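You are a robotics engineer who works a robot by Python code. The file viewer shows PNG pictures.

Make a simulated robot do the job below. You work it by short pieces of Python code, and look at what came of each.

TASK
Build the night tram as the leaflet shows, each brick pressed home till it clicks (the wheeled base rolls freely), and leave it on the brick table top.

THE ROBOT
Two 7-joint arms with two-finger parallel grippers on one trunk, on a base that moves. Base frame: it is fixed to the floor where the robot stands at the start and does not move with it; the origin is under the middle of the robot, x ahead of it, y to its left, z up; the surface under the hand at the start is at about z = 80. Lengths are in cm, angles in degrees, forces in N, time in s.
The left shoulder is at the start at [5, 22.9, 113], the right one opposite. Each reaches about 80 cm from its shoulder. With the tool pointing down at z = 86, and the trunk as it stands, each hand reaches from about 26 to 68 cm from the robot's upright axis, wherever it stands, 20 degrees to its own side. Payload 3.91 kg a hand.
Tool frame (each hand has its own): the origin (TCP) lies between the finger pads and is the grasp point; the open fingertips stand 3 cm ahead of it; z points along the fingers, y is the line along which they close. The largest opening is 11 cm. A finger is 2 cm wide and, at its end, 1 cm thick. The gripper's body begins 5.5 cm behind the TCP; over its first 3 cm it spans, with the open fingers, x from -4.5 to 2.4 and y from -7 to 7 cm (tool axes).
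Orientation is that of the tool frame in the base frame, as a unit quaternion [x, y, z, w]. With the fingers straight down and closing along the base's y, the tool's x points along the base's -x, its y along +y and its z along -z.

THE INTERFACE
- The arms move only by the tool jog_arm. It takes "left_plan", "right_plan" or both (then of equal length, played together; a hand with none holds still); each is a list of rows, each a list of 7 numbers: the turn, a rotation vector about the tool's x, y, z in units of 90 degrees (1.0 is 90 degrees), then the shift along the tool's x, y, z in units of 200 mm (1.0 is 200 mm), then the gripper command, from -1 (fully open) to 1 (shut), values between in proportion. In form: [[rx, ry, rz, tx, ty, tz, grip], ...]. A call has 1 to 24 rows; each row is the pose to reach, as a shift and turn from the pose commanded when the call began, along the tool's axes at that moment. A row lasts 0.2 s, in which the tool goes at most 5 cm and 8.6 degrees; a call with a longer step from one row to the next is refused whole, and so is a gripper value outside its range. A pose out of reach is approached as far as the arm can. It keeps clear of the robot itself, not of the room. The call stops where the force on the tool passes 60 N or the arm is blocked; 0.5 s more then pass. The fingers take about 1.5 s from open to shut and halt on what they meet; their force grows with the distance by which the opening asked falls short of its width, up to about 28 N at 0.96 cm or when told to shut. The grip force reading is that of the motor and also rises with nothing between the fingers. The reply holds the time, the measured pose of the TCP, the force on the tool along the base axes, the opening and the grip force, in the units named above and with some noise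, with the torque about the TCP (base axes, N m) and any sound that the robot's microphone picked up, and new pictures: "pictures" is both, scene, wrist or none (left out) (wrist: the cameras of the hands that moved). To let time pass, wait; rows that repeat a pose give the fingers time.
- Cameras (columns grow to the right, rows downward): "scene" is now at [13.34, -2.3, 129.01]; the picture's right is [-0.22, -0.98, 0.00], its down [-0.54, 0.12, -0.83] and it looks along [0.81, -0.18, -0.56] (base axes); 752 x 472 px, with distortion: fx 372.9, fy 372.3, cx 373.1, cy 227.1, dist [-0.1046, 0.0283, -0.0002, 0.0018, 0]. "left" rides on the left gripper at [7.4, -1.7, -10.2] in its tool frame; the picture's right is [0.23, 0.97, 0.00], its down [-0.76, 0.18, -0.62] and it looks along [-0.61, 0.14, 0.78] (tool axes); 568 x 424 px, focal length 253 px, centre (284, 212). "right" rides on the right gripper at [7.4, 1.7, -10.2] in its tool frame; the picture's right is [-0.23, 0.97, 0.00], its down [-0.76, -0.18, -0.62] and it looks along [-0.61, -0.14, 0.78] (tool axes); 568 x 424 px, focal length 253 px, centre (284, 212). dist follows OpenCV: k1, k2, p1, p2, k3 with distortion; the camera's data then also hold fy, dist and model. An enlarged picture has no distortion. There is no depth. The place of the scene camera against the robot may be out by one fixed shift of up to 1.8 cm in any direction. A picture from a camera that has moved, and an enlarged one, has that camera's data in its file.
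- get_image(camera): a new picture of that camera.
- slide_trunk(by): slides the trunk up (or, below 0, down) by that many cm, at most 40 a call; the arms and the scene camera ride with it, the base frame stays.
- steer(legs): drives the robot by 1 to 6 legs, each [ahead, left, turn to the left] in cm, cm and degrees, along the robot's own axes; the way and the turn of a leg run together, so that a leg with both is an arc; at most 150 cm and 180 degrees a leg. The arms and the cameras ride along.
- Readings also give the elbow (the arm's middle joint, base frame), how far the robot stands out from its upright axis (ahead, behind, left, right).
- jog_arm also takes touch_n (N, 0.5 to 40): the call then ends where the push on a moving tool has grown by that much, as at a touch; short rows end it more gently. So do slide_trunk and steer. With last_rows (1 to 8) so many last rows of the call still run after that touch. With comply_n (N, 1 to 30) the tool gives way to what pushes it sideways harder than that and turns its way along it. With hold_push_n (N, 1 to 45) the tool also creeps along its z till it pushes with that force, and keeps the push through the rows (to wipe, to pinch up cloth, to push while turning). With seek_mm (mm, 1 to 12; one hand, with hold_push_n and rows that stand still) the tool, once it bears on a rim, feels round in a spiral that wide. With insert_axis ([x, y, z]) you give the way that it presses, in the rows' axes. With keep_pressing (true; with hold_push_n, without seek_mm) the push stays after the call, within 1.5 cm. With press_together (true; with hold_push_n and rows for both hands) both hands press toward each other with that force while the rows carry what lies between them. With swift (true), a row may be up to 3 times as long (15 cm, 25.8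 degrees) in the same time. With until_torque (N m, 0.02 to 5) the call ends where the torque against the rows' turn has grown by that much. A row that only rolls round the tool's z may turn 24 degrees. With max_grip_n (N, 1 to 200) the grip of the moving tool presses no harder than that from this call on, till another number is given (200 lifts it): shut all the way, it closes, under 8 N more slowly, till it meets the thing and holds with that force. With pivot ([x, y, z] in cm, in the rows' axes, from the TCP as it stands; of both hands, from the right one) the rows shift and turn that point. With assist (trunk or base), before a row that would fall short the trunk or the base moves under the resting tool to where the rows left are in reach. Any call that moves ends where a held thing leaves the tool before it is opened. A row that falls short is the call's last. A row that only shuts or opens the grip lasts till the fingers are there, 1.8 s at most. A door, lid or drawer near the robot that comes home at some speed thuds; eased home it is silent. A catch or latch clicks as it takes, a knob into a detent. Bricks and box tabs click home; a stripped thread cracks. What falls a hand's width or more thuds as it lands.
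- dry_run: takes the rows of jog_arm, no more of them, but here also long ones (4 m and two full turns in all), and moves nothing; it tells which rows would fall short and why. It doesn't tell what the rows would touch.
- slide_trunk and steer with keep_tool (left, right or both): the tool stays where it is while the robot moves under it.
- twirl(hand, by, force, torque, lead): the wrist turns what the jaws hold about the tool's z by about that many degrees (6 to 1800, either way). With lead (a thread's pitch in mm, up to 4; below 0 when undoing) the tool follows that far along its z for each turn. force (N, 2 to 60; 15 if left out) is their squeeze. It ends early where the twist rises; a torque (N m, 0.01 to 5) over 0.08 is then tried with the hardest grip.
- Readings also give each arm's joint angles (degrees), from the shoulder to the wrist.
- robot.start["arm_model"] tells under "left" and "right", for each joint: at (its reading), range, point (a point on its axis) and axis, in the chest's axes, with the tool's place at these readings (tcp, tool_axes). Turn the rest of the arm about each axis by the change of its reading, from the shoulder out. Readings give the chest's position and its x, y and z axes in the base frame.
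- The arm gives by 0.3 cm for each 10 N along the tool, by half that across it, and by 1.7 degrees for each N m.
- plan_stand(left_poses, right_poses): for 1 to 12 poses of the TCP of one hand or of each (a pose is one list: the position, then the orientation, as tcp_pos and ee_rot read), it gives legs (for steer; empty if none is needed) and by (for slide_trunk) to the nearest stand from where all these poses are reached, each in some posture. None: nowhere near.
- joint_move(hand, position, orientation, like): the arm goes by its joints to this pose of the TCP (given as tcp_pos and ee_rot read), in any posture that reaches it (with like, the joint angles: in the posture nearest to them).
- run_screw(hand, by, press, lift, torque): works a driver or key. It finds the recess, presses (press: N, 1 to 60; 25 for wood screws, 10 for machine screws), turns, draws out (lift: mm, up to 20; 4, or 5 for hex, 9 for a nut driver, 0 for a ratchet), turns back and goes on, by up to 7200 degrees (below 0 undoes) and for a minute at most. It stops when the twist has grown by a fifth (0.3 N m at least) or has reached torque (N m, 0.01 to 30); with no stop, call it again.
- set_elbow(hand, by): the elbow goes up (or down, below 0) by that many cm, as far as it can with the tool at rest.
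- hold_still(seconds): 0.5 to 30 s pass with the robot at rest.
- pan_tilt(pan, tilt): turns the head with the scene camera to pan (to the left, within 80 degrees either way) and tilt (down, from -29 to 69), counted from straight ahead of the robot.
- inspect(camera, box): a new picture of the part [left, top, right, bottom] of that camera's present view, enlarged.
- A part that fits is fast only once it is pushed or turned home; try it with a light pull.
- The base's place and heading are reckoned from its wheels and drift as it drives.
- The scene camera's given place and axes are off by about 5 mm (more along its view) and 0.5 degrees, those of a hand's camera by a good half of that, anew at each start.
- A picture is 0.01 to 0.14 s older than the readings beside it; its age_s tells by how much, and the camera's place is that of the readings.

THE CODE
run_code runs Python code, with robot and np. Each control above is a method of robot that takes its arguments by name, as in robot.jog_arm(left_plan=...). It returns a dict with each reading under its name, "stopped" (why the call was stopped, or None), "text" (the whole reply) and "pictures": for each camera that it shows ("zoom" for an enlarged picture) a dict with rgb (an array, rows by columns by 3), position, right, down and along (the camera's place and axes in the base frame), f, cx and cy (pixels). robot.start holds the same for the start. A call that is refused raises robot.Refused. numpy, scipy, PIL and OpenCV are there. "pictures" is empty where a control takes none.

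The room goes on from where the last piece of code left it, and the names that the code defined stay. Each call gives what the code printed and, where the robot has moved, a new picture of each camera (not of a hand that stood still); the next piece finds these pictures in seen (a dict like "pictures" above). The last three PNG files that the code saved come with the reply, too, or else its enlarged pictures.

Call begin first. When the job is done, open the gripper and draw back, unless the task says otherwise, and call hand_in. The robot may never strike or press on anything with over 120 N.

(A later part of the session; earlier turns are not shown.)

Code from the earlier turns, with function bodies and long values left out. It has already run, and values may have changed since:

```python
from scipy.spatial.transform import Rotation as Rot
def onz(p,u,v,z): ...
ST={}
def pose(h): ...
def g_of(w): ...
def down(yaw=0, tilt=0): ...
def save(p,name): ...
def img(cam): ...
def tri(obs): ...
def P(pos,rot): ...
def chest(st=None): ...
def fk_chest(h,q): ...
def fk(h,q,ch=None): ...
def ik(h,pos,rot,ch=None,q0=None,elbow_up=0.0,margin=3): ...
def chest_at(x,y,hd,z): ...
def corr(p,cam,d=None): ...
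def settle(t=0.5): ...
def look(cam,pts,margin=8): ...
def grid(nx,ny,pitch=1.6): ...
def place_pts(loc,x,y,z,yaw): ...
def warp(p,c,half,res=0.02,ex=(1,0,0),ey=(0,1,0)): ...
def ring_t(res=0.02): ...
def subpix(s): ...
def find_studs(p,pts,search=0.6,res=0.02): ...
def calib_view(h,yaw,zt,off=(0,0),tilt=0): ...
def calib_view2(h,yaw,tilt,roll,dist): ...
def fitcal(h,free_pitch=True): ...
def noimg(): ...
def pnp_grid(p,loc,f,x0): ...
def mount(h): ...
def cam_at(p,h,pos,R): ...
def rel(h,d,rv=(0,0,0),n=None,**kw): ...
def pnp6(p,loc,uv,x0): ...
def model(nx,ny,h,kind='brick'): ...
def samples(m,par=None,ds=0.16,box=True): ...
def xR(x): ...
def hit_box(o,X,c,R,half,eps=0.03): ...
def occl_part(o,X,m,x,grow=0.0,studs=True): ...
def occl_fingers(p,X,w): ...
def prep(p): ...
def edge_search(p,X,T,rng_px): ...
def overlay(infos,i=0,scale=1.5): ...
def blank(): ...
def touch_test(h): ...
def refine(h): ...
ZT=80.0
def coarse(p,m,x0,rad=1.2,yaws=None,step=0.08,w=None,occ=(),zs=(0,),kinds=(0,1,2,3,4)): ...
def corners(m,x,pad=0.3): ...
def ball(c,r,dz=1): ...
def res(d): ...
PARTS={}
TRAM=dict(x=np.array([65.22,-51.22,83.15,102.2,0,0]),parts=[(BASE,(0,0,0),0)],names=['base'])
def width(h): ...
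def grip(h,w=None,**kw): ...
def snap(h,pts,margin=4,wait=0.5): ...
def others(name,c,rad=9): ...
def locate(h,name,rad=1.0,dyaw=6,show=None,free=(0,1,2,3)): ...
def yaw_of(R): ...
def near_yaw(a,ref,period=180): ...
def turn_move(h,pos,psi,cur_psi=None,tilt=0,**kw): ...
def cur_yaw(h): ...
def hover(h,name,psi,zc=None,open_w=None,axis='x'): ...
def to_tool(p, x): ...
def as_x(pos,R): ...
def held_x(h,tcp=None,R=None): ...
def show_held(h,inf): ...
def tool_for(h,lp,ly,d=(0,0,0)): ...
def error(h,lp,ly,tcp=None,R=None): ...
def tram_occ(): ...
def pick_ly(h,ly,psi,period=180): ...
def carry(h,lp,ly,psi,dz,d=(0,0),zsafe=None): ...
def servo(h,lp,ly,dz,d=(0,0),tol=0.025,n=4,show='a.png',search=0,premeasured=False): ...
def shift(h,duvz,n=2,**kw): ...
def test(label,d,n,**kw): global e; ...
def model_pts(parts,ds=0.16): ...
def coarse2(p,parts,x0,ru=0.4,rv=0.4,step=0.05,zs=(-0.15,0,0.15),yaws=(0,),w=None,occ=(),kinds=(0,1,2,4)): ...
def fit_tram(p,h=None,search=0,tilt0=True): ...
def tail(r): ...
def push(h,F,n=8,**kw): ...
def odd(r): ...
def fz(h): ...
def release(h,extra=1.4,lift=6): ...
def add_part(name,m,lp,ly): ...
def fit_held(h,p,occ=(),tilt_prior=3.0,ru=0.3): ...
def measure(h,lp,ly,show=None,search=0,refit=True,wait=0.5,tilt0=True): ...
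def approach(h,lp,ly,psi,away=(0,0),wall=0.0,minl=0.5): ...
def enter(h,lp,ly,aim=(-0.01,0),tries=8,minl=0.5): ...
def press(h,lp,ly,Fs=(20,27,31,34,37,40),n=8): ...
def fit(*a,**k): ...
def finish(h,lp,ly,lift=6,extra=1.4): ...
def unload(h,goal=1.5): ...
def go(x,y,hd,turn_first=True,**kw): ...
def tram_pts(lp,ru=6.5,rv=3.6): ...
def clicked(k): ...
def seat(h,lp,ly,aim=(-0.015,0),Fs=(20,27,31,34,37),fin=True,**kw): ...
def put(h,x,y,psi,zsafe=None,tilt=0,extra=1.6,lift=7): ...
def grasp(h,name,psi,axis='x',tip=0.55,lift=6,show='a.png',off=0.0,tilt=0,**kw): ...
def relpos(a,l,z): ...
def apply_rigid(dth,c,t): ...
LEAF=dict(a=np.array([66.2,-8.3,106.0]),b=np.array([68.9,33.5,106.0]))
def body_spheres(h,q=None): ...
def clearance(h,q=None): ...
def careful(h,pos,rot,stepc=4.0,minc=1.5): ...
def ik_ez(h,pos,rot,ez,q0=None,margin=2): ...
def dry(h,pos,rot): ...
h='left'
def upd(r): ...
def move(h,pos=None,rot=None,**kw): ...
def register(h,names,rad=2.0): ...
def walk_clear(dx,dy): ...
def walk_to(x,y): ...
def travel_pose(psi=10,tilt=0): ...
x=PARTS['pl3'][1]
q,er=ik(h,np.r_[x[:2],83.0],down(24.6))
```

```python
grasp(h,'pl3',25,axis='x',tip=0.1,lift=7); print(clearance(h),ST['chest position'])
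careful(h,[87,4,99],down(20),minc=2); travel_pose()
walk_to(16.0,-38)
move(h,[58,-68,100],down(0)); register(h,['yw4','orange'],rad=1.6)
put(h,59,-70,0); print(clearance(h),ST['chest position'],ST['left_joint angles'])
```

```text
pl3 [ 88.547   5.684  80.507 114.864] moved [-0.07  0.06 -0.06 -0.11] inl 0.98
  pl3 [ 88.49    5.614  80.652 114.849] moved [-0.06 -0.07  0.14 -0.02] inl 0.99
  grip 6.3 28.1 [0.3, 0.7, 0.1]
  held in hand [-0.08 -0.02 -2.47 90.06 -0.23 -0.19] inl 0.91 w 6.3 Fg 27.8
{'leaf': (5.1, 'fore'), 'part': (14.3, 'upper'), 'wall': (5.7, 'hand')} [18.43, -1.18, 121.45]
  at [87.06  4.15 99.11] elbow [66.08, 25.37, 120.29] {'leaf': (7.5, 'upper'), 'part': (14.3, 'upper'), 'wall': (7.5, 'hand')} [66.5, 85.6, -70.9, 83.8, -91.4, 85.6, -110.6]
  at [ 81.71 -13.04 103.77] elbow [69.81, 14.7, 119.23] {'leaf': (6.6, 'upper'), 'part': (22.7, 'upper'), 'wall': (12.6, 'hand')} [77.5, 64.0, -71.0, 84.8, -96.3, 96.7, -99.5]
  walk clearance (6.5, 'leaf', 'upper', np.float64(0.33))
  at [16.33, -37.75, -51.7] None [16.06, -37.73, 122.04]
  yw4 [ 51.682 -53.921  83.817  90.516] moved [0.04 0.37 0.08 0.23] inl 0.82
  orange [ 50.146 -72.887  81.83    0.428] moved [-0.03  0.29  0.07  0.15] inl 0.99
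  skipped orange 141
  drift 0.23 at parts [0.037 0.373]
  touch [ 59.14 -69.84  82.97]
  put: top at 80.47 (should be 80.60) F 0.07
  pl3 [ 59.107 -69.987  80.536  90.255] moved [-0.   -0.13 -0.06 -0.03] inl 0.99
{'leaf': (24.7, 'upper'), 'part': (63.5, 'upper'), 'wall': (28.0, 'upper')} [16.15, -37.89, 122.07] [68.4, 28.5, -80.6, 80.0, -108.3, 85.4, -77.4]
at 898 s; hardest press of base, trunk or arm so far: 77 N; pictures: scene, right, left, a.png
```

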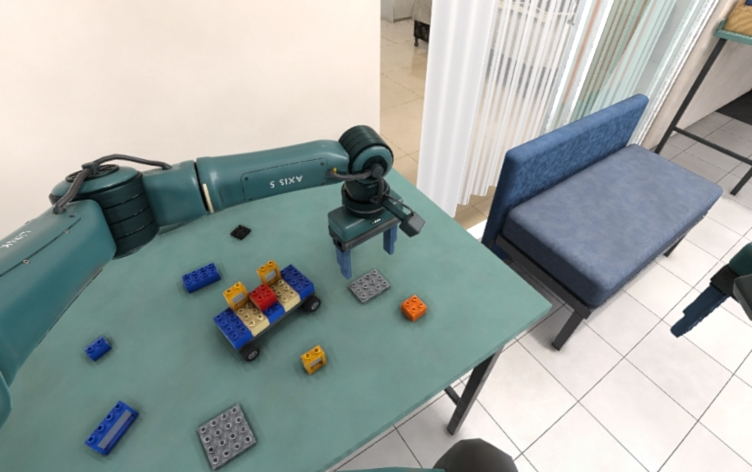

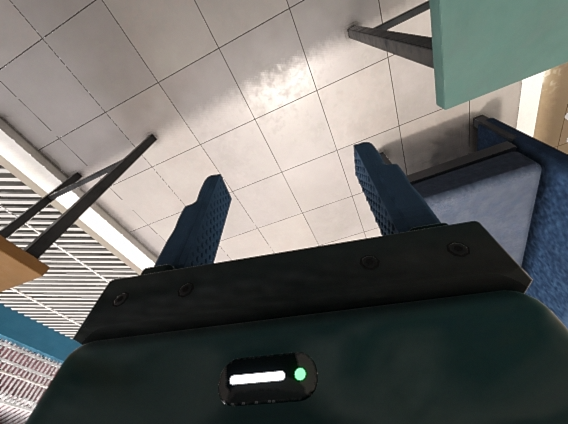

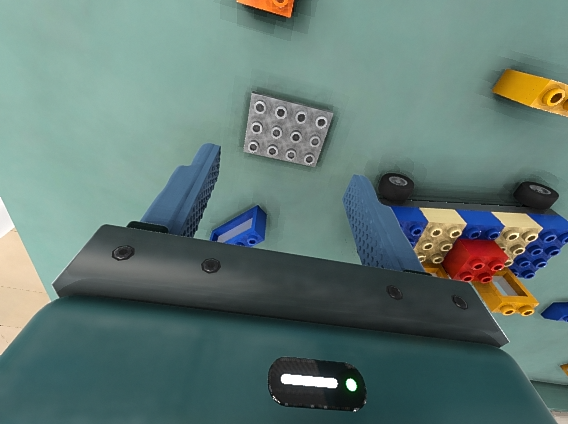

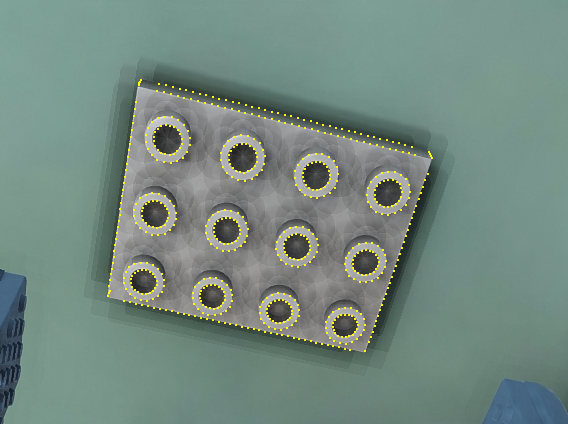

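```python
move('left',[59,-66,106]); hd=ST['robot x, y, heading'][2]
move('left',relpos(32,26,110),down(hd+20),grip=-1); print(ST['left_joint angles'],ST['left_elbow'],ST['chest position'])
r=upd(robot.slide_trunk(by=118.0-ST['chest position'][2])); print(ST['chest position'])
def sweep_clear(x,y,hd):
    c0=list(ST['chest position']); A0=np.array(ST['chest axes']); x0,y0,h0=ST['robot x, y, heading']; worst=(99,)
    try:
        for t in np.linspace(0,2,41):
            a=min(t,1)*(hd-h0); b=max(0,t-1)
            ST['chest position']=[c0[0]+(x-x0)*b,c0[1]+(y-y0)*b,c0[2]]; ST['chest axes']=Rot.from_euler('z',a,degrees=True).apply(A0)
            for hh in('left','right'):
                for k,v in clearance(hh).items():
                    if v[0]<worst[0]: worst=(v[0],hh,k,v[1],round(t,2))
    finally: ST['chest position']=c0; ST['chest axes']=A0.tolist()
    return worst
print(sweep_clear(20,-17,42), ST['right_tcp_pos'])
```

```text
[85.2, 69.6, -67.9, 132.3, -79.3, 104.0, -96.2] [67.4, -19.9, 121.5] [16.13, -37.83, 121.82]
[16.11, -37.84, 118.31]
(0.0, 'right', 'leaf', 'finger', np.float64(2.0)) [16.78, -80.53, 102.92]
at 902 s; hardest press of base, trunk or arm so far: 77 N; pictures: scene, right, left
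```

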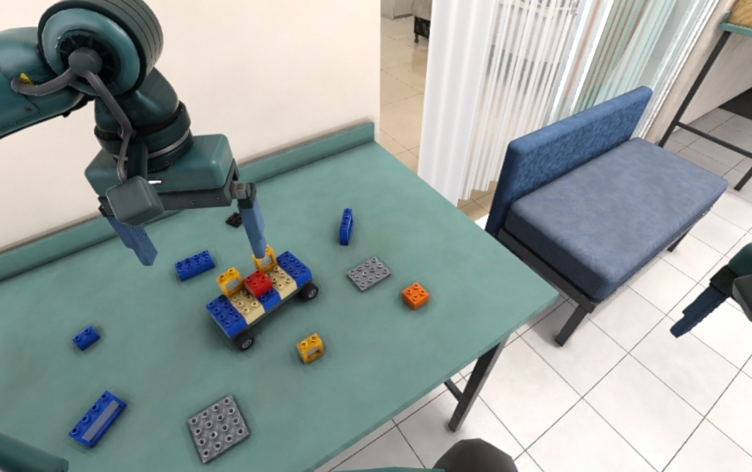

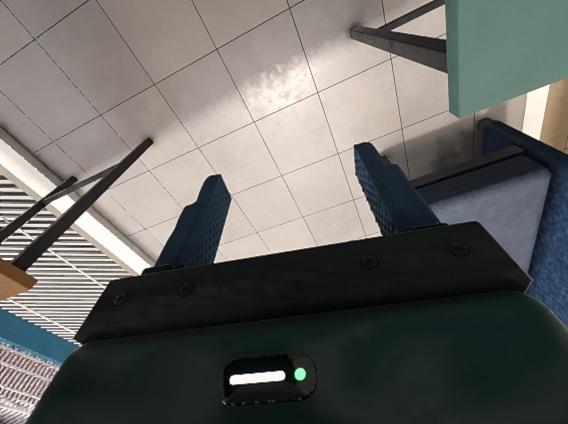

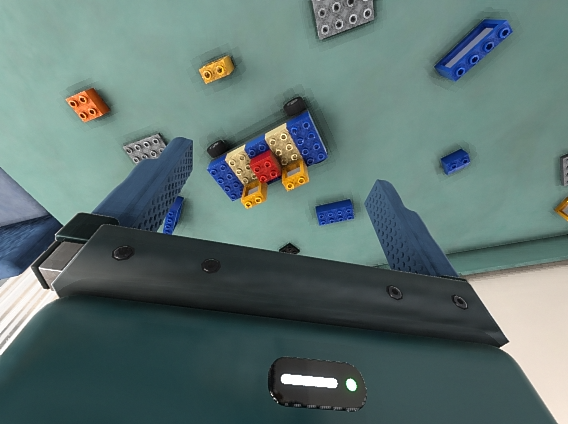

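```python
x0,y0,h0=ST['robot x, y, heading']; print(sweep_clear(x0,y0,40))
assert sweep_clear(x0,y0,40)[0]>3
go(x0,y0,40); h='right'; print(pose(h)[0])
move(h,[66,-52,101],down(-10)); register(h,['yw4','blueD','pl3'],rad=3.0)
print({n:x.round(1) for n,(m,x) in PARTS.items()},TRAM['x'].round(1),LEAF); print(sweep_clear(20,-16,ST['robot x, y, heading'][2])); blank()
```

```text
(5.7, 'left', 'leaf', 'upper', np.float64(0.15))
  at [16.06, -37.55, 41.7] None
  at [16.12, -37.91, 40.1] None
[ 58.77 -35.82 102.91]
  yw4 [ 54.682 -54.201  83.84   92.516] moved [ 3.   -0.28  0.02  2.  ] inl 0.00
  skipped yw4 29
Traceback (most recent call last):
  File "code78", line 8, in register
    old=PARTS[n][1].copy(); xx,inf=locate(h,n,rad=rad,dyaw=4)
                                   ~~~~~~^^^^^^^^^^^^^^^^^^^^
  File "code30", line 23, in locate
    xx,inf=fit(p,m,x0,w=w,occ=oc,free=free,prior=(9,9,0.15,99,9,9))
           ~~~^^^^^^^^^^^^^^^^^^^^^^^^^^^^^^^^^^^^^^^^^^^^^^^^^^^^^
  File "code44", line 4, in fit
    x,inf=_fit0(*a,**k); ins=[]
          ~~~~~^^^^^^^^
  File "code20", line 108, in fit
    wt=np.concatenate([o[4] for o in obs]); r=s.fun[:len(wt)]/np.maximum(wt,1e-6); inl=(np.abs(r)<0.025)&(wt>0.2)
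ValueError: need at least one array to concatenate
at 910 s; hardest press of base, trunk or arm so far: 77 N; pictures: scene, right, left, 1521_zoom.png, 1523_zoom.png
```

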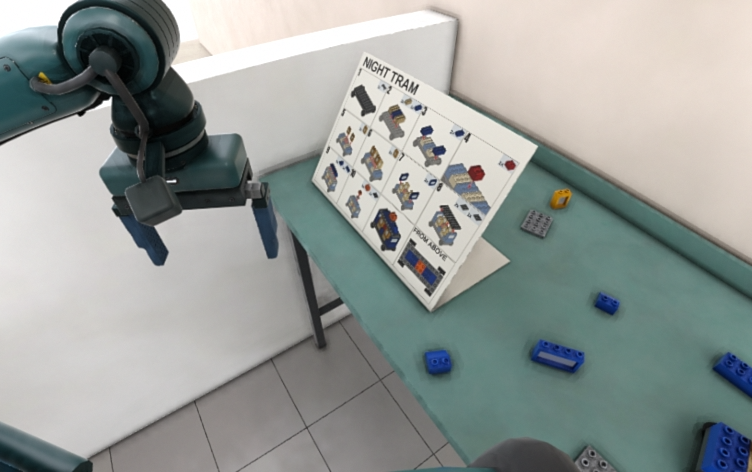

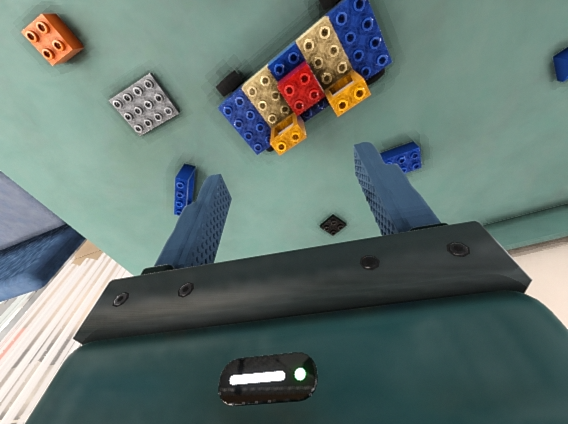

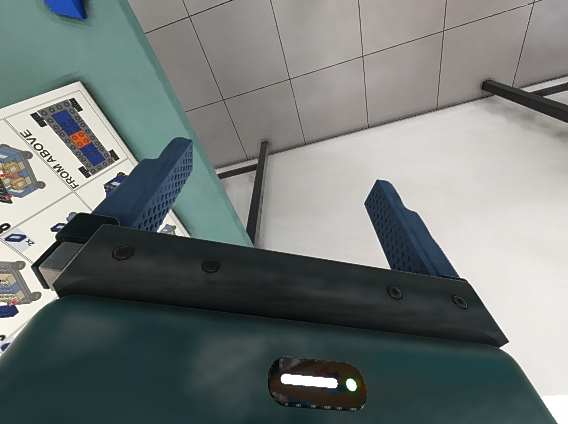

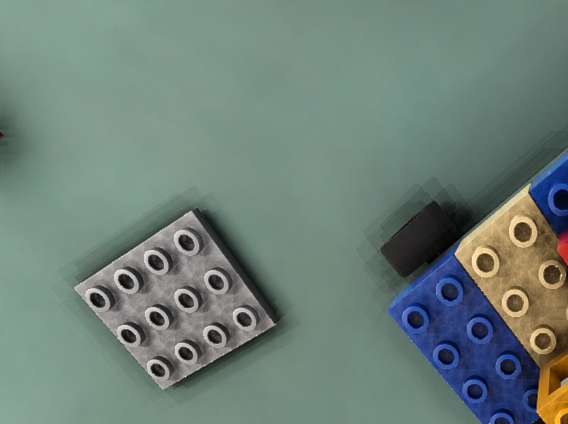

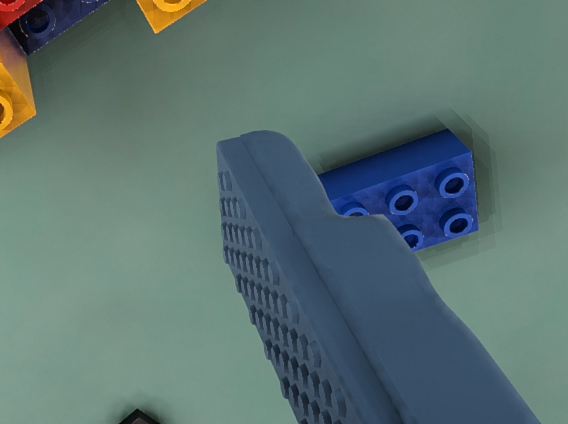

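```python
Ra=corr(seen['right'],'right')
for n,(u,v) in dict(pl3=(143,104),orange=(43,39),black=(333,224)).items():
    m,x=PARTS[n]; print(n,onz(Ra,u,v,ZT+m['h'])-x[:3])
```

```text
pl3 [0.963 2.147 0.064]
orange [1.127 1.163 0.163]
black [0.079 2.973 0.   ]
at 910 s; hardest press of base, trunk or arm so far: 77 N; pictures: none, as the robot has not moved
```

```python
_ar=apply_rigid
def apply_rigid(dth,c,t):
    _ar(dth,c,t); R=Rot.from_euler('z',dth,degrees=True); c=np.r_[c,0]; t=np.r_[t,0]
    for k in LEAF: LEAF[k]=R.apply(LEAF[k]-c)+c+t
apply_rigid(2.3,[59,-70],[0.9,1.9])
register(h,['pl3','orange'],rad=1.5)
p=snap(h,tram_pts((0,0,0),9)); xx,it=fit_tram(p,h,search=1); print(xx-TRAM['x'],it['inl']); TRAM['x']=xx
print({n:x.round(1) for n,(m,x) in PARTS.items()},TRAM['x'].round(1),LEAF); hd=ST['robot x, y, heading'][2]; print(sweep_clear(20,-14,hd))
for nm,ps_,tl in(('yw3',-23,10),('yw3',67,0),('pl2',-70,0),('pl2',20,0)):
    x=PARTS[nm][1]; ch=chest_at(20,-14,hd,118.3); q,er=ik(h,np.r_[x[:2],84.5 if nm=='yw3' else 83],down(ps_,tl),ch=ch)
    c0=(ST['chest position'],ST['chest axes']); ST['chest position']=list(ch[0]); ST['chest axes']=ch[1].T.tolist(); print(nm,ps_,q.round(),round(er,2),clearance(h,q)); ST['chest position'],ST['chest axes']=c0
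blank()
```

```text
pl3 [ 60.477 -67.955  80.556  92.797] moved [0.47 0.13 0.02 0.24] inl 0.95
  orange [ 51.723 -71.616  81.663   2.775] moved [ 0.41 -0.36 -0.09 -0.04] inl 0.83
  drift 0.1 at parts [ 0.442 -0.117]
[-0.032 -0.151 -0.056 -0.044  0.182 -0.326] 0.6999223602484472
{'yw3': array([ 89.8,  -1.4,  83.5, 157.9]), 'bw1': array([ 58.8, -23. ,  83.7, 123.8]), 'slA': array([ 44.8, -12.8,  81.9,  61.5]), 'slB': array([ 75. , -22.2,  81.2,  18.3]), 'p44': array([ 49.7, -36.6,  80.6,   1.9]), 'pl2': array([81. , -2.4, 80.5, 20.3]), 'black': array([ 87.8, -52.8,  80.6,  27.6]), 'bw2': array([ 71.6, -69.7,  83.8, 139.9]), 'blueD': array([ 79.6, -42.2,  81.3,  89.6]), 'yw4': array([ 52.4, -52.5,  83.8,  92.9]), 'orange': array([ 51.7, -71.6,  81.7,   2.8]), 'pl3': array([ 60.5, -68. ,  80.6,  92.8])} [ 64.7 -50.   83.1 102.2   0.3  -0.2] {'a': array([ 64.778,  -5.836, 106.   ]), 'b': array([ 65.528,  36.044, 106.   ])}
(5.7, 'left', 'part', 'upper', np.float64(2.0))
yw3 -23 [  74.   32.  -89.   45. -104.   73. -100.] 0.0 {'leaf': (7.6, 'fore'), 'part': (32.6, 'cam'), 'wall': (6.1, 'hand')}
yw3 67 [  88.   39. -117.   67.  -90.   61. -169.] 7.42 {'leaf': (8.7, 'fore'), 'part': (35.2, 'hand'), 'wall': (8.3, 'hand')}
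pl2 -70 [  69.   42.  -85.   70. -101.   76.  -42.] 0.0 {'leaf': (8.2, 'fore'), 'part': (30.7, 'cam'), 'wall': (11.1, 'hand')}
pl2 20 [  71.   43.  -89.   70. -100.   74. -131.] 0.0 {'leaf': (8.2, 'cam'), 'part': (34.2, 'hand'), 'wall': (13.2, 'hand')}
at 912 s; hardest press of base, trunk or arm so far: 77 N; pictures: scene
```

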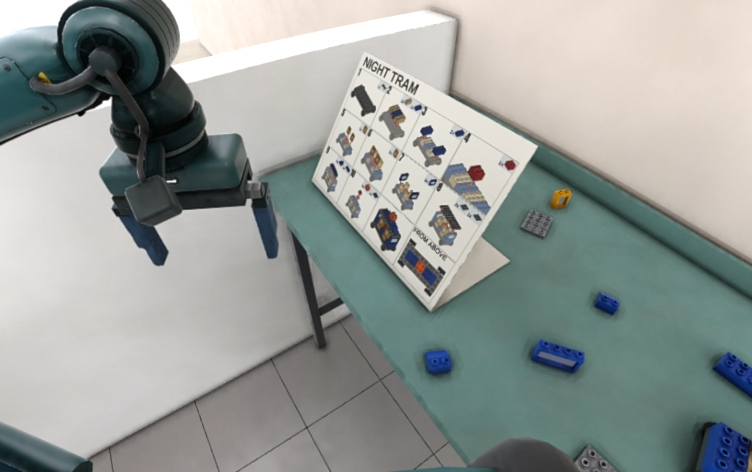

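```python
print(sweep_clear(20,-12,hd)); assert sweep_clear(20,-12,hd)[0]>3
go(20,-12,hd)
careful(h,[78,-12,98],down(10),minc=3); register(h,['pl2','yw3'],rad=2.0)
x=PARTS['pl2'][1]; grip(h,7.2); careful(h,[x[0],x[1],89],down(20),minc=3,stepc=3); locate(h,'pl2',rad=0.6)
grasp(h,'pl2',20,axis='y',tip=0.1,lift=8)
careful(h,[80,-20,93],down(10),minc=3)
put(h,78,-31,0); print(ST['chest position'])
```

```text
(5.2, 'left', 'part', 'upper', np.float64(2.0))
  at [19.98, -12.49, 40.1] None
  at [ 78.22 -11.99  97.99] elbow [66.81, -39.57, 116.57] {'leaf': (4.4, 'cam'), 'part': (43.5, 'hand'), 'wall': (16.0, 'hand')} [82.4, 68.6, -82.6, 100.1, -92.5, 91.0, -118.5]
  pl2 [80.837 -2.277 80.653 20.408] moved [-0.12  0.12  0.15  0.1 ] inl 0.91
  yw3 [ 89.61   -1.24   83.84  159.913] moved [-0.17  0.16  0.34  1.98] inl 1.00
  skipped yw3 25
  drift 0.1 at parts [-0.12   0.118]
Traceback (most recent call last):
  File "code87", line 5, in <module>
    x=PARTS['pl2'][1]; grip(h,7.2); careful(h,[x[0],x[1],89],down(20),minc=3,stepc=3); locate(h,'pl2',rad=0.6)
                                    ~~~~~~~^^^^^^^^^^^^^^^^^^^^^^^^^^^^^^^^^^^^^^^^^^
  File "code67", line 28, in careful
    if min(v[0] for v in c.values())<minc: raise RuntimeError('would be too close %s at %s'%(c,pi))
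                                           ^^^^^^^^^^^^^^^^^^^^^^^^^^^^^^^^^^^^^^^^^^^^^^^^^^^^^^^^
RuntimeError: would be too close {'leaf': (2.4, 'cam'), 'part': (39.8, 'hand'), 'wall': (15.0, 'hand')} at [79.189 -8.105 94.412]
at 921 s; hardest press of base, trunk or arm so far: 77 N; pictures: scene, right, left, 1539_zoom.png, 1541_zoom.png
```

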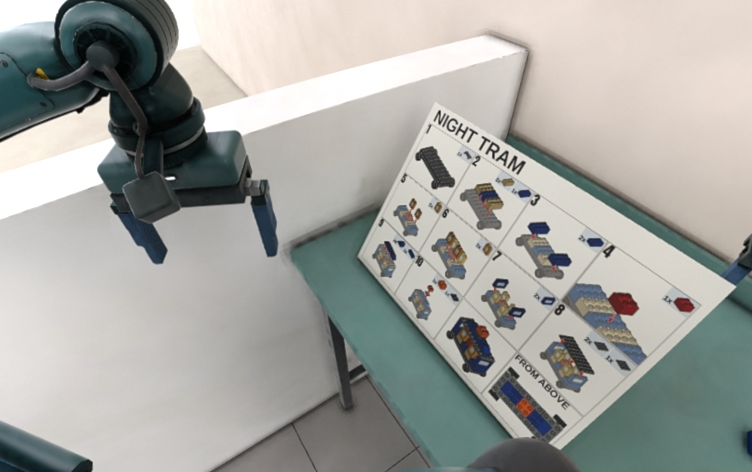

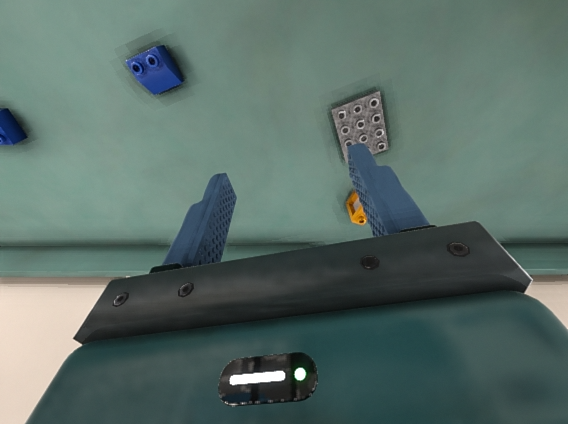

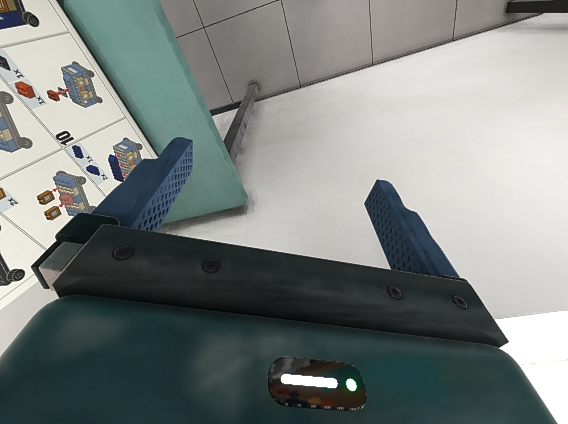

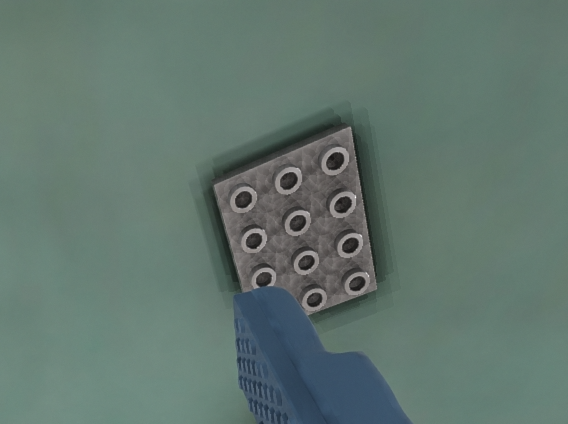

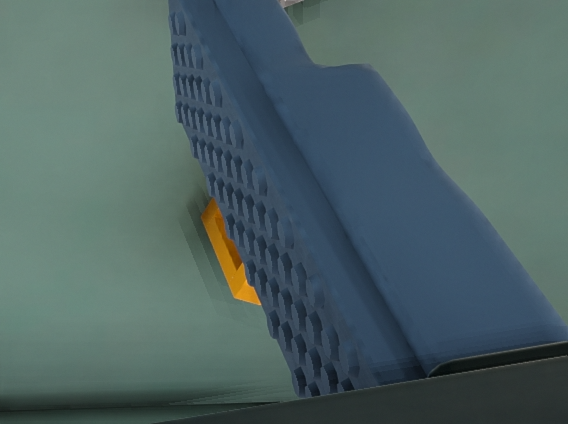

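```python
careful(h,[82,-14,89],down(20),minc=3,stepc=3); x=PARTS['pl2'][1]; careful(h,[x[0],x[1],88.5],down(20),minc=3,stepc=3); locate(h,'pl2',rad=0.6)
grasp(h,'pl2',20,axis='y',tip=0.1,lift=6)
careful(h,[82,-16,89.5],down(15),minc=3)
put(h,78,-31,0,zsafe=90); print(ST['chest position'])
```

```text
at [ 81.83 -14.02  88.89] elbow [66.67, -39.25, 114.1] {'leaf': (9.8, 'cam'), 'part': (45.7, 'hand'), 'wall': (11.3, 'hand')} [73.0, 66.9, -85.7, 89.1, -96.3, 78.8, -137.5]
  at [80.88 -2.39 88.52] elbow [68.95, -29.43, 112.09] {'leaf': (5.5, 'cam'), 'part': (34.0, 'hand'), 'wall': (13.1, 'hand')} [74.6, 48.1, -85.3, 77.7, -98.4, 81.5, -130.1]
  pl2 [80.832 -2.346 80.643 20.375] moved [-0.   -0.07 -0.01 -0.03] inl 0.98
  pl2 [80.862 -2.317 80.423 20.363] moved [ 0.03  0.03 -0.22 -0.01] inl 0.98
  pl2 [80.904 -2.164 80.668 20.386] moved [0.04 0.15 0.25 0.02] inl 0.98
  grip 4.67 27.6 [0.4, -0.7, 0.6]
  held in hand [ 0.02 -0.03 -2.49  0.02  0.27 -0.48] inl 0.91 w 4.67 Fg 27.5
  at [ 81.89 -15.94  89.46] elbow [66.22, -40.54, 114.61] {'leaf': (10.2, 'cam'), 'part': (47.6, 'hand'), 'wall': (11.8, 'hand')} [71.9, 70.2, -84.3, 90.9, -96.3, 78.8, -133.6]
  touch [ 77.87 -30.94  83.2 ]
  put: top at 80.71 (should be 80.60) F 0.64
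  pl2 [ 77.874 -30.958  80.547   0.234] moved [-0.    0.02 -0.05 -0.01] inl 0.93
[19.95, -12.2, 118.2]
at 949 s; hardest press of base, trunk or arm so far: 77 N; pictures: scene, right, a.png
```

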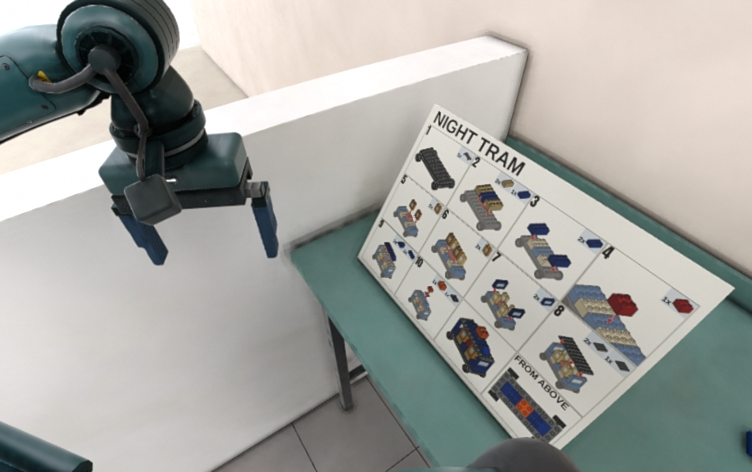

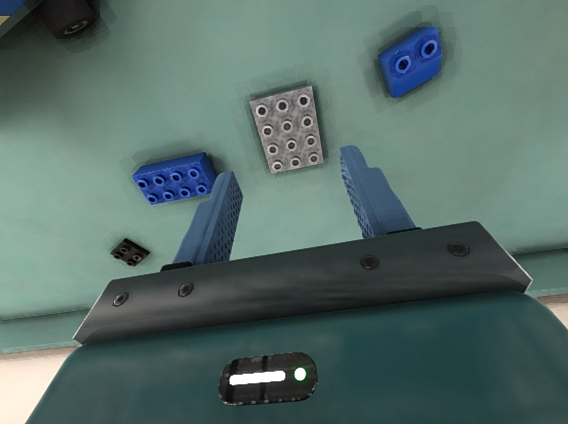

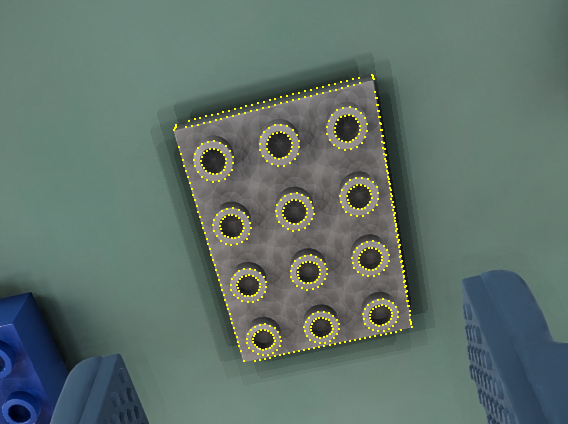

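```python
x=PARTS['yw3'][1]; print(x)
careful(h,[82,-22,93],down(-112),minc=3); grip(h,5.6)
for z_ in(92,85.4):
    q,er=ik(h,np.r_[x[:2],z_],down(-112)); print(q.round(),er,clearance(h,q))
print(dry(h,np.r_[x[:2],90],down(-112)))
careful(h,[x[0]-0.5,x[1],91],down(-112),minc=2.5); locate(h,'yw3',rad=1.0,show='a.png'); print(ST['chest position'])
```

```text
[ 89.659  -1.267  83.504 158.033]
  at [ 81.93 -21.84  93.07] elbow [63.6, -45.02, 115.87] {'leaf': (16.0, 'hand'), 'part': (51.7, 'cam'), 'wall': (9.3, 'hand')} [69.2, 80.2, -77.6, 95.3, -94.0, 82.3, -13.1]
[ 78.  37. -81.  49. -98.  86. -17.] 0.0001138938813486346 {'leaf': (10.7, 'fore'), 'part': (31.1, 'cam'), 'wall': (3.1, 'hand')}
[ 73.  34. -81.  41. -99.  79. -20.] 0.00015306405528340354 {'leaf': (8.4, 'fore'), 'part': (31.1, 'cam'), 'wall': (3.1, 'hand')}
every row is in reach
  at [89.35 -1.5  90.97] elbow [69.31, -23.49, 112.84] {'leaf': (10.3, 'fore'), 'part': (31.2, 'cam'), 'wall': (3.2, 'hand')} [76.2, 37.1, -77.5, 48.8, -101.1, 85.9, -17.2]
  yw3 [ 89.54   -1.28   83.668 158.151] moved [-0.12 -0.01  0.16  0.12] inl 0.97
[20.2, -12.16, 118.37]
at 962 s; hardest press of base, trunk or arm so far: 77 N; pictures: scene, right, a.png
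```

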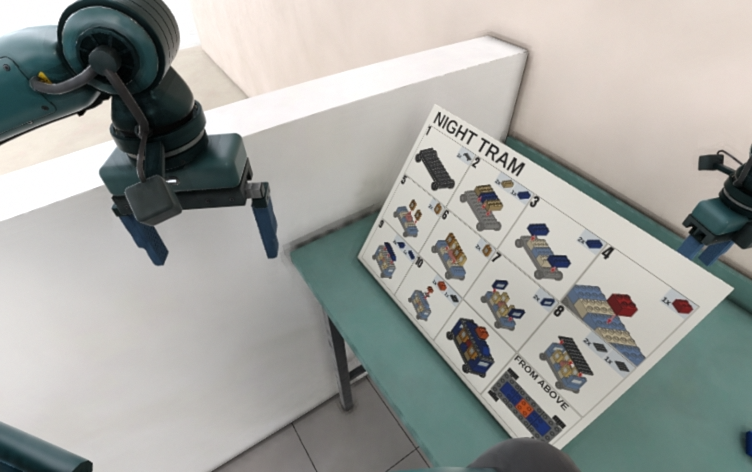

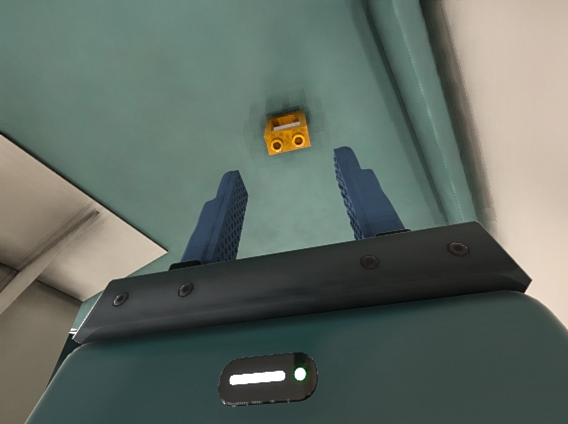

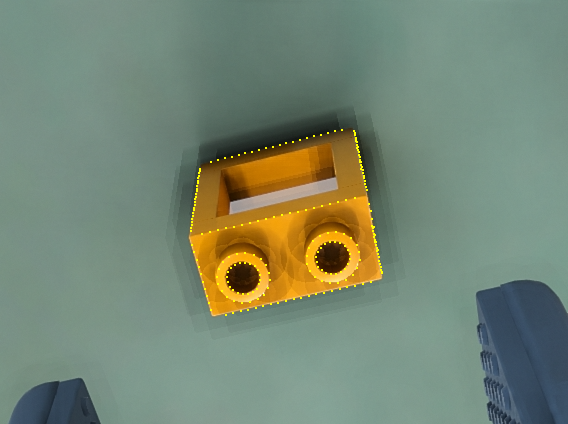

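```python
grasp(h,'yw3',-112,tip=2.6,lift=6)
careful(h,[82,-18,98],down(-100),minc=2.5); move(h,[72,-34,101],down(-30))
hd=ST['robot x, y, heading'][2]; print(sweep_clear(19.5,-36,hd))
go(19.5,-36,hd); x0,y0,h0=ST['robot x, y, heading']; print(pose(h)[0],sweep_clear(x0,y0,20)); move(h,[72,-48,101],down(-10)); go(x0,y0,20)
r=upd(robot.pan_tilt(pan=-30,tilt=48))
move(h,[60,-52,100],down(12)); settle(); Ra=corr(img(h),h); save(Ra,'a.png'); print(ST['right_joint angles'],ST['chest position'])
```

```text
yw3 [ 89.492  -1.245  83.806 158.293] moved [-0.05  0.03  0.14  0.14] inl 0.98
  yw3 [ 89.581  -1.197  83.726 158.469] moved [ 0.09  0.05 -0.08  0.18] inl 0.97
  grip 3.08 28.1 [1.0, -0.1, 0.3]
  held in hand [  0.02  -0.04  -1.86 -90.22  -0.09  -0.02] inl 0.96 w 3.08 Fg 27.9
  at [ 81.94 -17.88  97.98] elbow [64.91, -42.95, 116.27] {'leaf': (13.2, 'hand'), 'part': (47.0, 'cam'), 'wall': (9.0, 'hand')} [74.2, 74.8, -73.2, 94.7, -93.8, 91.8, -20.5]
(5.0, 'left', 'part', 'upper', np.float64(0.0))
  at [19.6, -35.77, 40.4] None
[ 71.87 -57.83 100.95] (14.4, 'left', 'leaf', 'finger', np.float64(1.0))
  at [19.71, -35.79, 19.3] None
[74.1, 74.8, -71.0, 132.1, -90.8, 95.3, -116.5] [19.57, -35.93, 118.18]
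at 985 s; hardest press of base, trunk or arm so far: 77 N; pictures: scene, right, left, a.png
```

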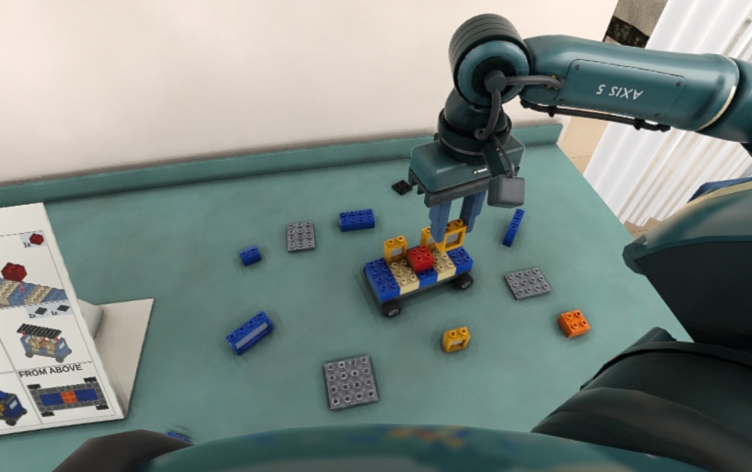

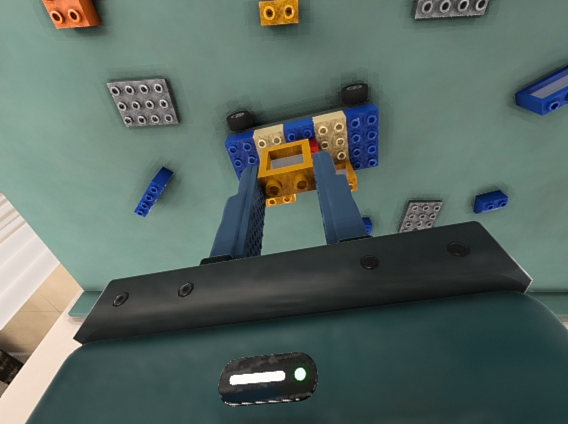

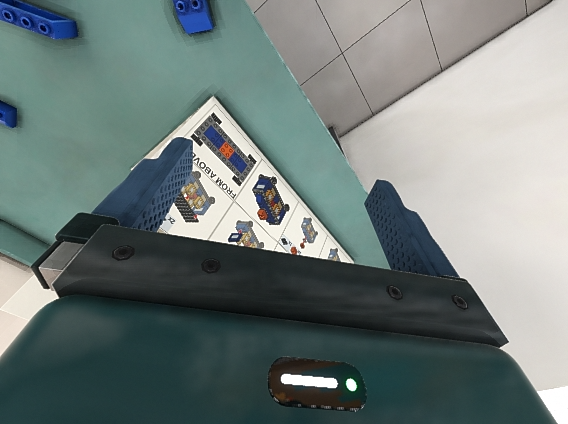

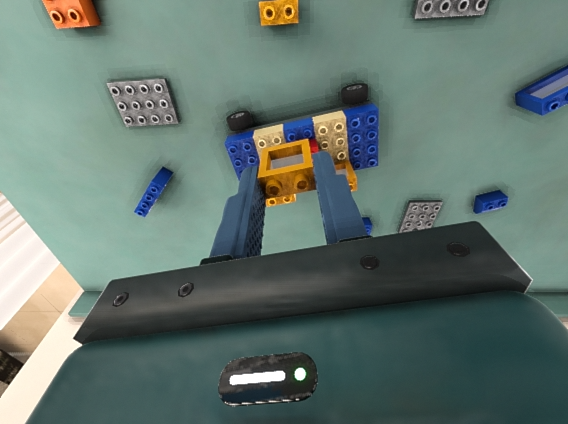

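```python
register(h,['pl3','pl2'],rad=2.2)
p=snap(h,tram_pts((0,0,0),9)); xx,it=fit_tram(p,h,search=1); print(xx-TRAM['x'],it['inl']); TRAM['x']=xx
lp=(3.2,2.4,5.76); ly=pick_ly(h,0,12)
approach(h,lp,ly,12,away=(0.15,0.15),wall=1.92); print(ST['right_joint angles'],ST['chest position'])
```

```text
pl3 [ 60.191 -68.129  80.473  92.467] moved [-0.28 -0.26 -0.08 -0.43] inl 0.98
  pl2 [ 77.888 -31.574  80.378  -0.45 ] moved [ 0.01 -0.62 -0.17 -0.68] inl 0.98
  drift -0.56 at parts [-0.133 -0.436]
[-0.012  0.104 -0.091 -0.155 -0.474  0.302] 0.775
  uvz [0.125 0.311 3.264] rot [-0.19 -0.03 -0.23] | tram d [-0.   -0.04  0.1   0.13] tilt [-0.   0.1] inl 0.78/1304 held 0.81 F [-0.16, 0.06, 0.01]
  uvz [0.067 0.15  2.999] rot [-0.27 -0.08 -0.21] | tram d [ 0.07  0.03 -0.11 -0.02] tilt [-0.   0.1] inl 0.79/1299 held 0.82 F [0.01, 0.05, 0.32]
  uvz [0.073 0.177 0.995] rot [ 0.12  0.6  -0.26] | tram d [-0.    0.08  0.11  0.05] tilt [-0.3 -0.1] inl 0.77/1115 held 0.82 F [0.21, -0.15, -0.1]
[64.8, 63.3, -78.1, 124.7, -105.5, 87.9, -112.0] [19.56, -35.94, 118.7]
at 992 s; hardest press of base, trunk or arm so far: 77 N; pictures: scene, right, a.png
```

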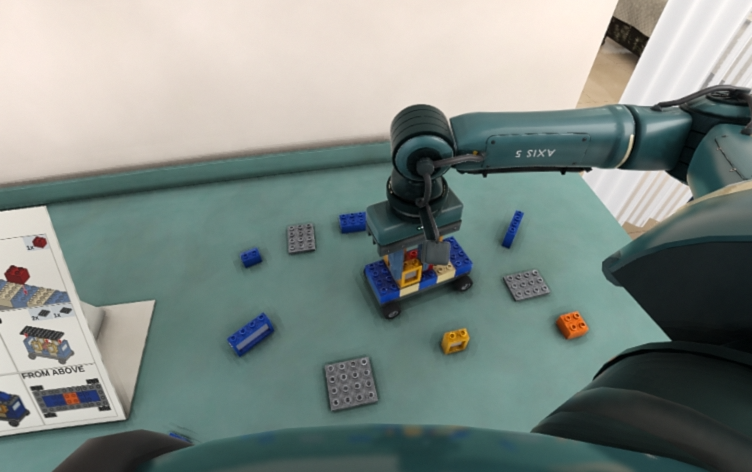

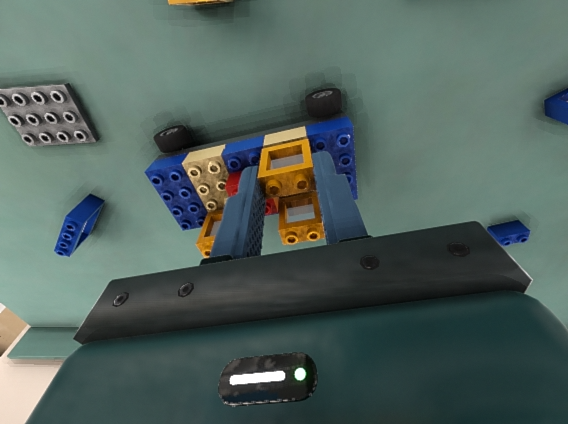

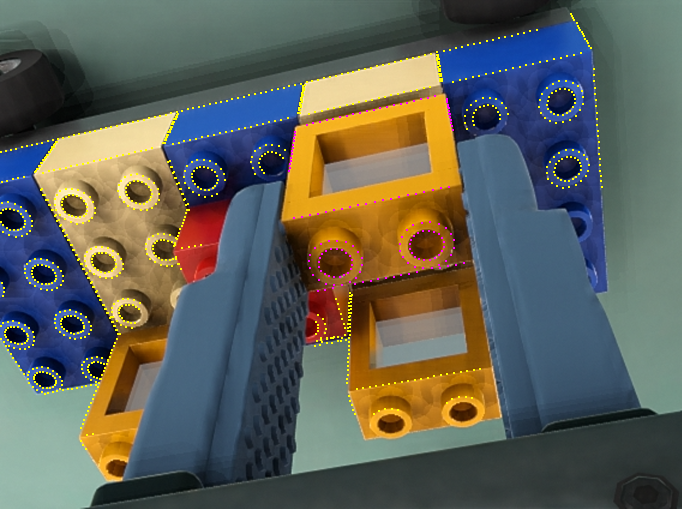

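```python
if seat(h,lp,ly,aim=(0,-0.035),Fs=(8,11,14,18),extra=1.0,lift=7):
    move(h,[56,-52,97]); hover(h,'yw4',3,zc=93); locate(h,'yw4'); print(ST['right_joint angles']); grasp(h,'yw4',3,tip=2.6)
    lp=(-3.2,2.4,5.76); ly=pick_ly(h,0,12)
    approach(h,lp,ly,12,away=(-0.15,0.15),wall=1.92)
```

```text
uvz [ 0.081 -0.053  0.625] rot [ 0.1   0.56 -0.23] | tram d [ 0.07 -0.09 -0.03 -0.03] tilt [-0.2 -0.1] inl 0.76/1110 held 0.82 F [0.03, 0.6, -0.09]
  uvz [ 0.009 -0.043  0.271] rot [ 0.08  0.56 -0.1 ] | tram d [-0.01  0.22 -0.06 -0.13] tilt [-0.2 -0.1] inl 0.77/1143 held 0.85 F [-0.39, 0.29, 4.06]
  entered
  **  heard: click
  push 8 -> [61.64, -47.3, 90.58] [-0.3, -0.3, 9.2] heard: click | hardest press of base, trunk or arm so far: 77 N | stops so far: 3
  uvz [ 0.009 -0.036 -0.044] rot [ 0.15  0.41 -0.14] | tram d [-0.07  0.01  0.05  0.02] tilt [-0.3 -0.1] inl 0.80/1073 held 0.90 F [-0.73, -0.02, 8.99]
click True
   unloaded to 2.42
  tram [ 64.51 -50.22  83.14 101.53   0.06   0.32] inl 0.74 | yw3 off [0.014 0.049 0.123] rot [0.5 0.2 0.4] inl 0.91
  **  right hand out of reach, approached as far as the arm can: row 2 (row 2: joint 4 at its end (1 is at the shoulder); short by 1.5 cm and 2.0 degrees)
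Traceback (most recent call last):
  File "code30", line 43, in hover
    turn_move(h,[x[0],x[1],max(z,p0[2]-6)],ps_,grip=g_of(open_w or wd+2.4)); move(h,[x[0],x[1],z],down(ps_))
    ~~~~~~~~~^^^^^^^^^^^^^^^^^^^^^^^^^^^^^^^^^^^^^^^^^^^^^^^^^^^^^^^^^^^^^^
  File "code30", line 33, in turn_move
    for i in range(1,n+1): r=move(h,p0+(np.array(pos)-p0)*i/n,down(c+(psi-c)*i/n,tilt),**kw)
                             ~~~~^^^^^^^^^^^^^^^^^^^^^^^^^^^^^^^^^^^^^^^^^^^^^^^^^^^^^^^^^^^
  File "code74", line 15, in move
    return _move0(h,pos,rot,**kw)
  File "code59", line 10, in move
    if 'out of reach' in r['text'] and np.linalg.norm(pose(h)[0]-pos)>0.6: raise RuntimeError('fell short')
                                                                           ^^^^^^^^^^^^^^^^^^^^^^^^^^^^^^^^
RuntimeError: fell short
at 1004 s; hardest press of base, trunk or arm so far: 77 N; pictures: scene, right, a.png
```

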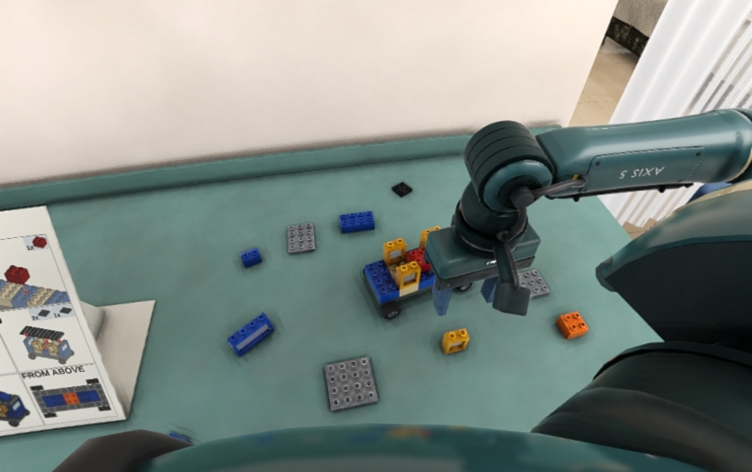

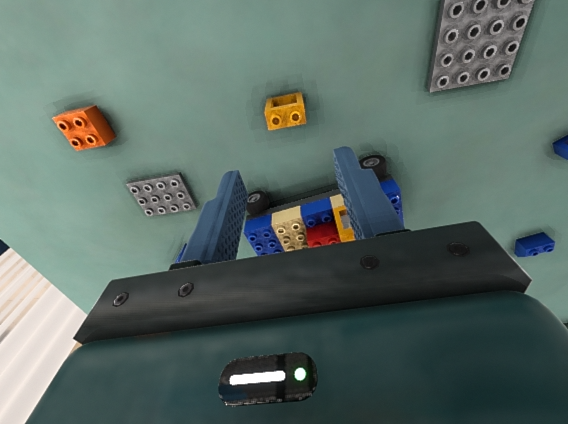

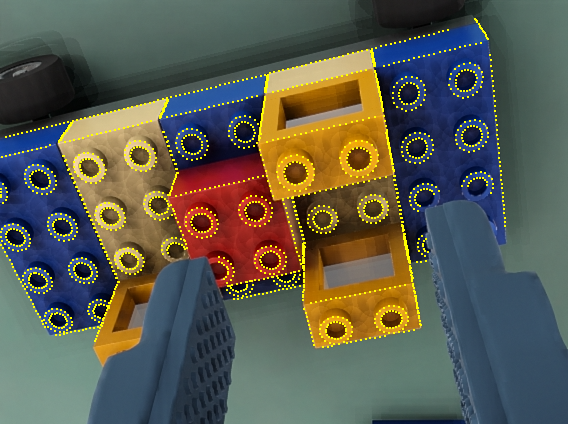

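```python
move(h,[58,-52,97]); x0,y0,h0=ST['robot x, y, heading']; go(x0-4.5,y0,h0)
hover(h,'yw4',3,zc=91); locate(h,'yw4'); print(ST['right_joint angles'],ST['chest position']); grasp(h,'yw4',3,tip=2.6)
move(h,[57,-53,97])
lp=(-3.2,2.4,5.76); ly=pick_ly(h,0,12)
approach(h,lp,ly,12,away=(-0.15,0.15),wall=1.92)
```

```text
at [15.02, -35.44, 19.1] None
  yw4 [ 52.385 -52.591  83.781  92.811] moved [ 0.23  0.06 -0.04  0.35] inl 0.99
[57.8, 76.7, -76.3, 135.8, -107.7, 83.2, -104.0] [15.07, -35.78, 118.82]
  yw4 [ 52.378 -52.389  83.659  92.847] moved [-0.01  0.2  -0.12  0.04] inl 0.95
  yw4 [ 52.337 -52.482  83.729  93.066] moved [-0.04 -0.09  0.07  0.22] inl 0.96
  grip 3.08 27.8 [-0.5, 0.3, 0.4]
  held in hand [-0.09 -0.04 -1.9  90.03 -0.06 -0.27] inl 0.91 w 3.08 Fg 27.5
  uvz [-0.216  0.268  3.199] rot [0.05 0.07 0.54] | tram d [ 0.03  0.09  0.1  -0.15] tilt [-0.2  0.3] inl 0.69/1074 held 0.80 F [-0.09, -0.29, 0.12]
  uvz [-0.169  0.158  2.983] rot [0.07 0.08 0.03] | tram d [ 0.06 -0.11 -0.1   0.17] tilt [0.  0.3] inl 0.69/1131 held 0.81 F [0.0, 0.2, 0.27]
  uvz [-0.216  0.052  1.095] rot [0.02 0.06 0.06] | tram d [ 0.04  0.19 -0.06 -0.03] tilt [-0.1  0.3] inl 0.71/912 held 0.80 F [-0.02, 0.11, -0.54]
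at 1023 s; hardest press of base, trunk or arm so far: 77 N; pictures: scene, right, left, a.png
```

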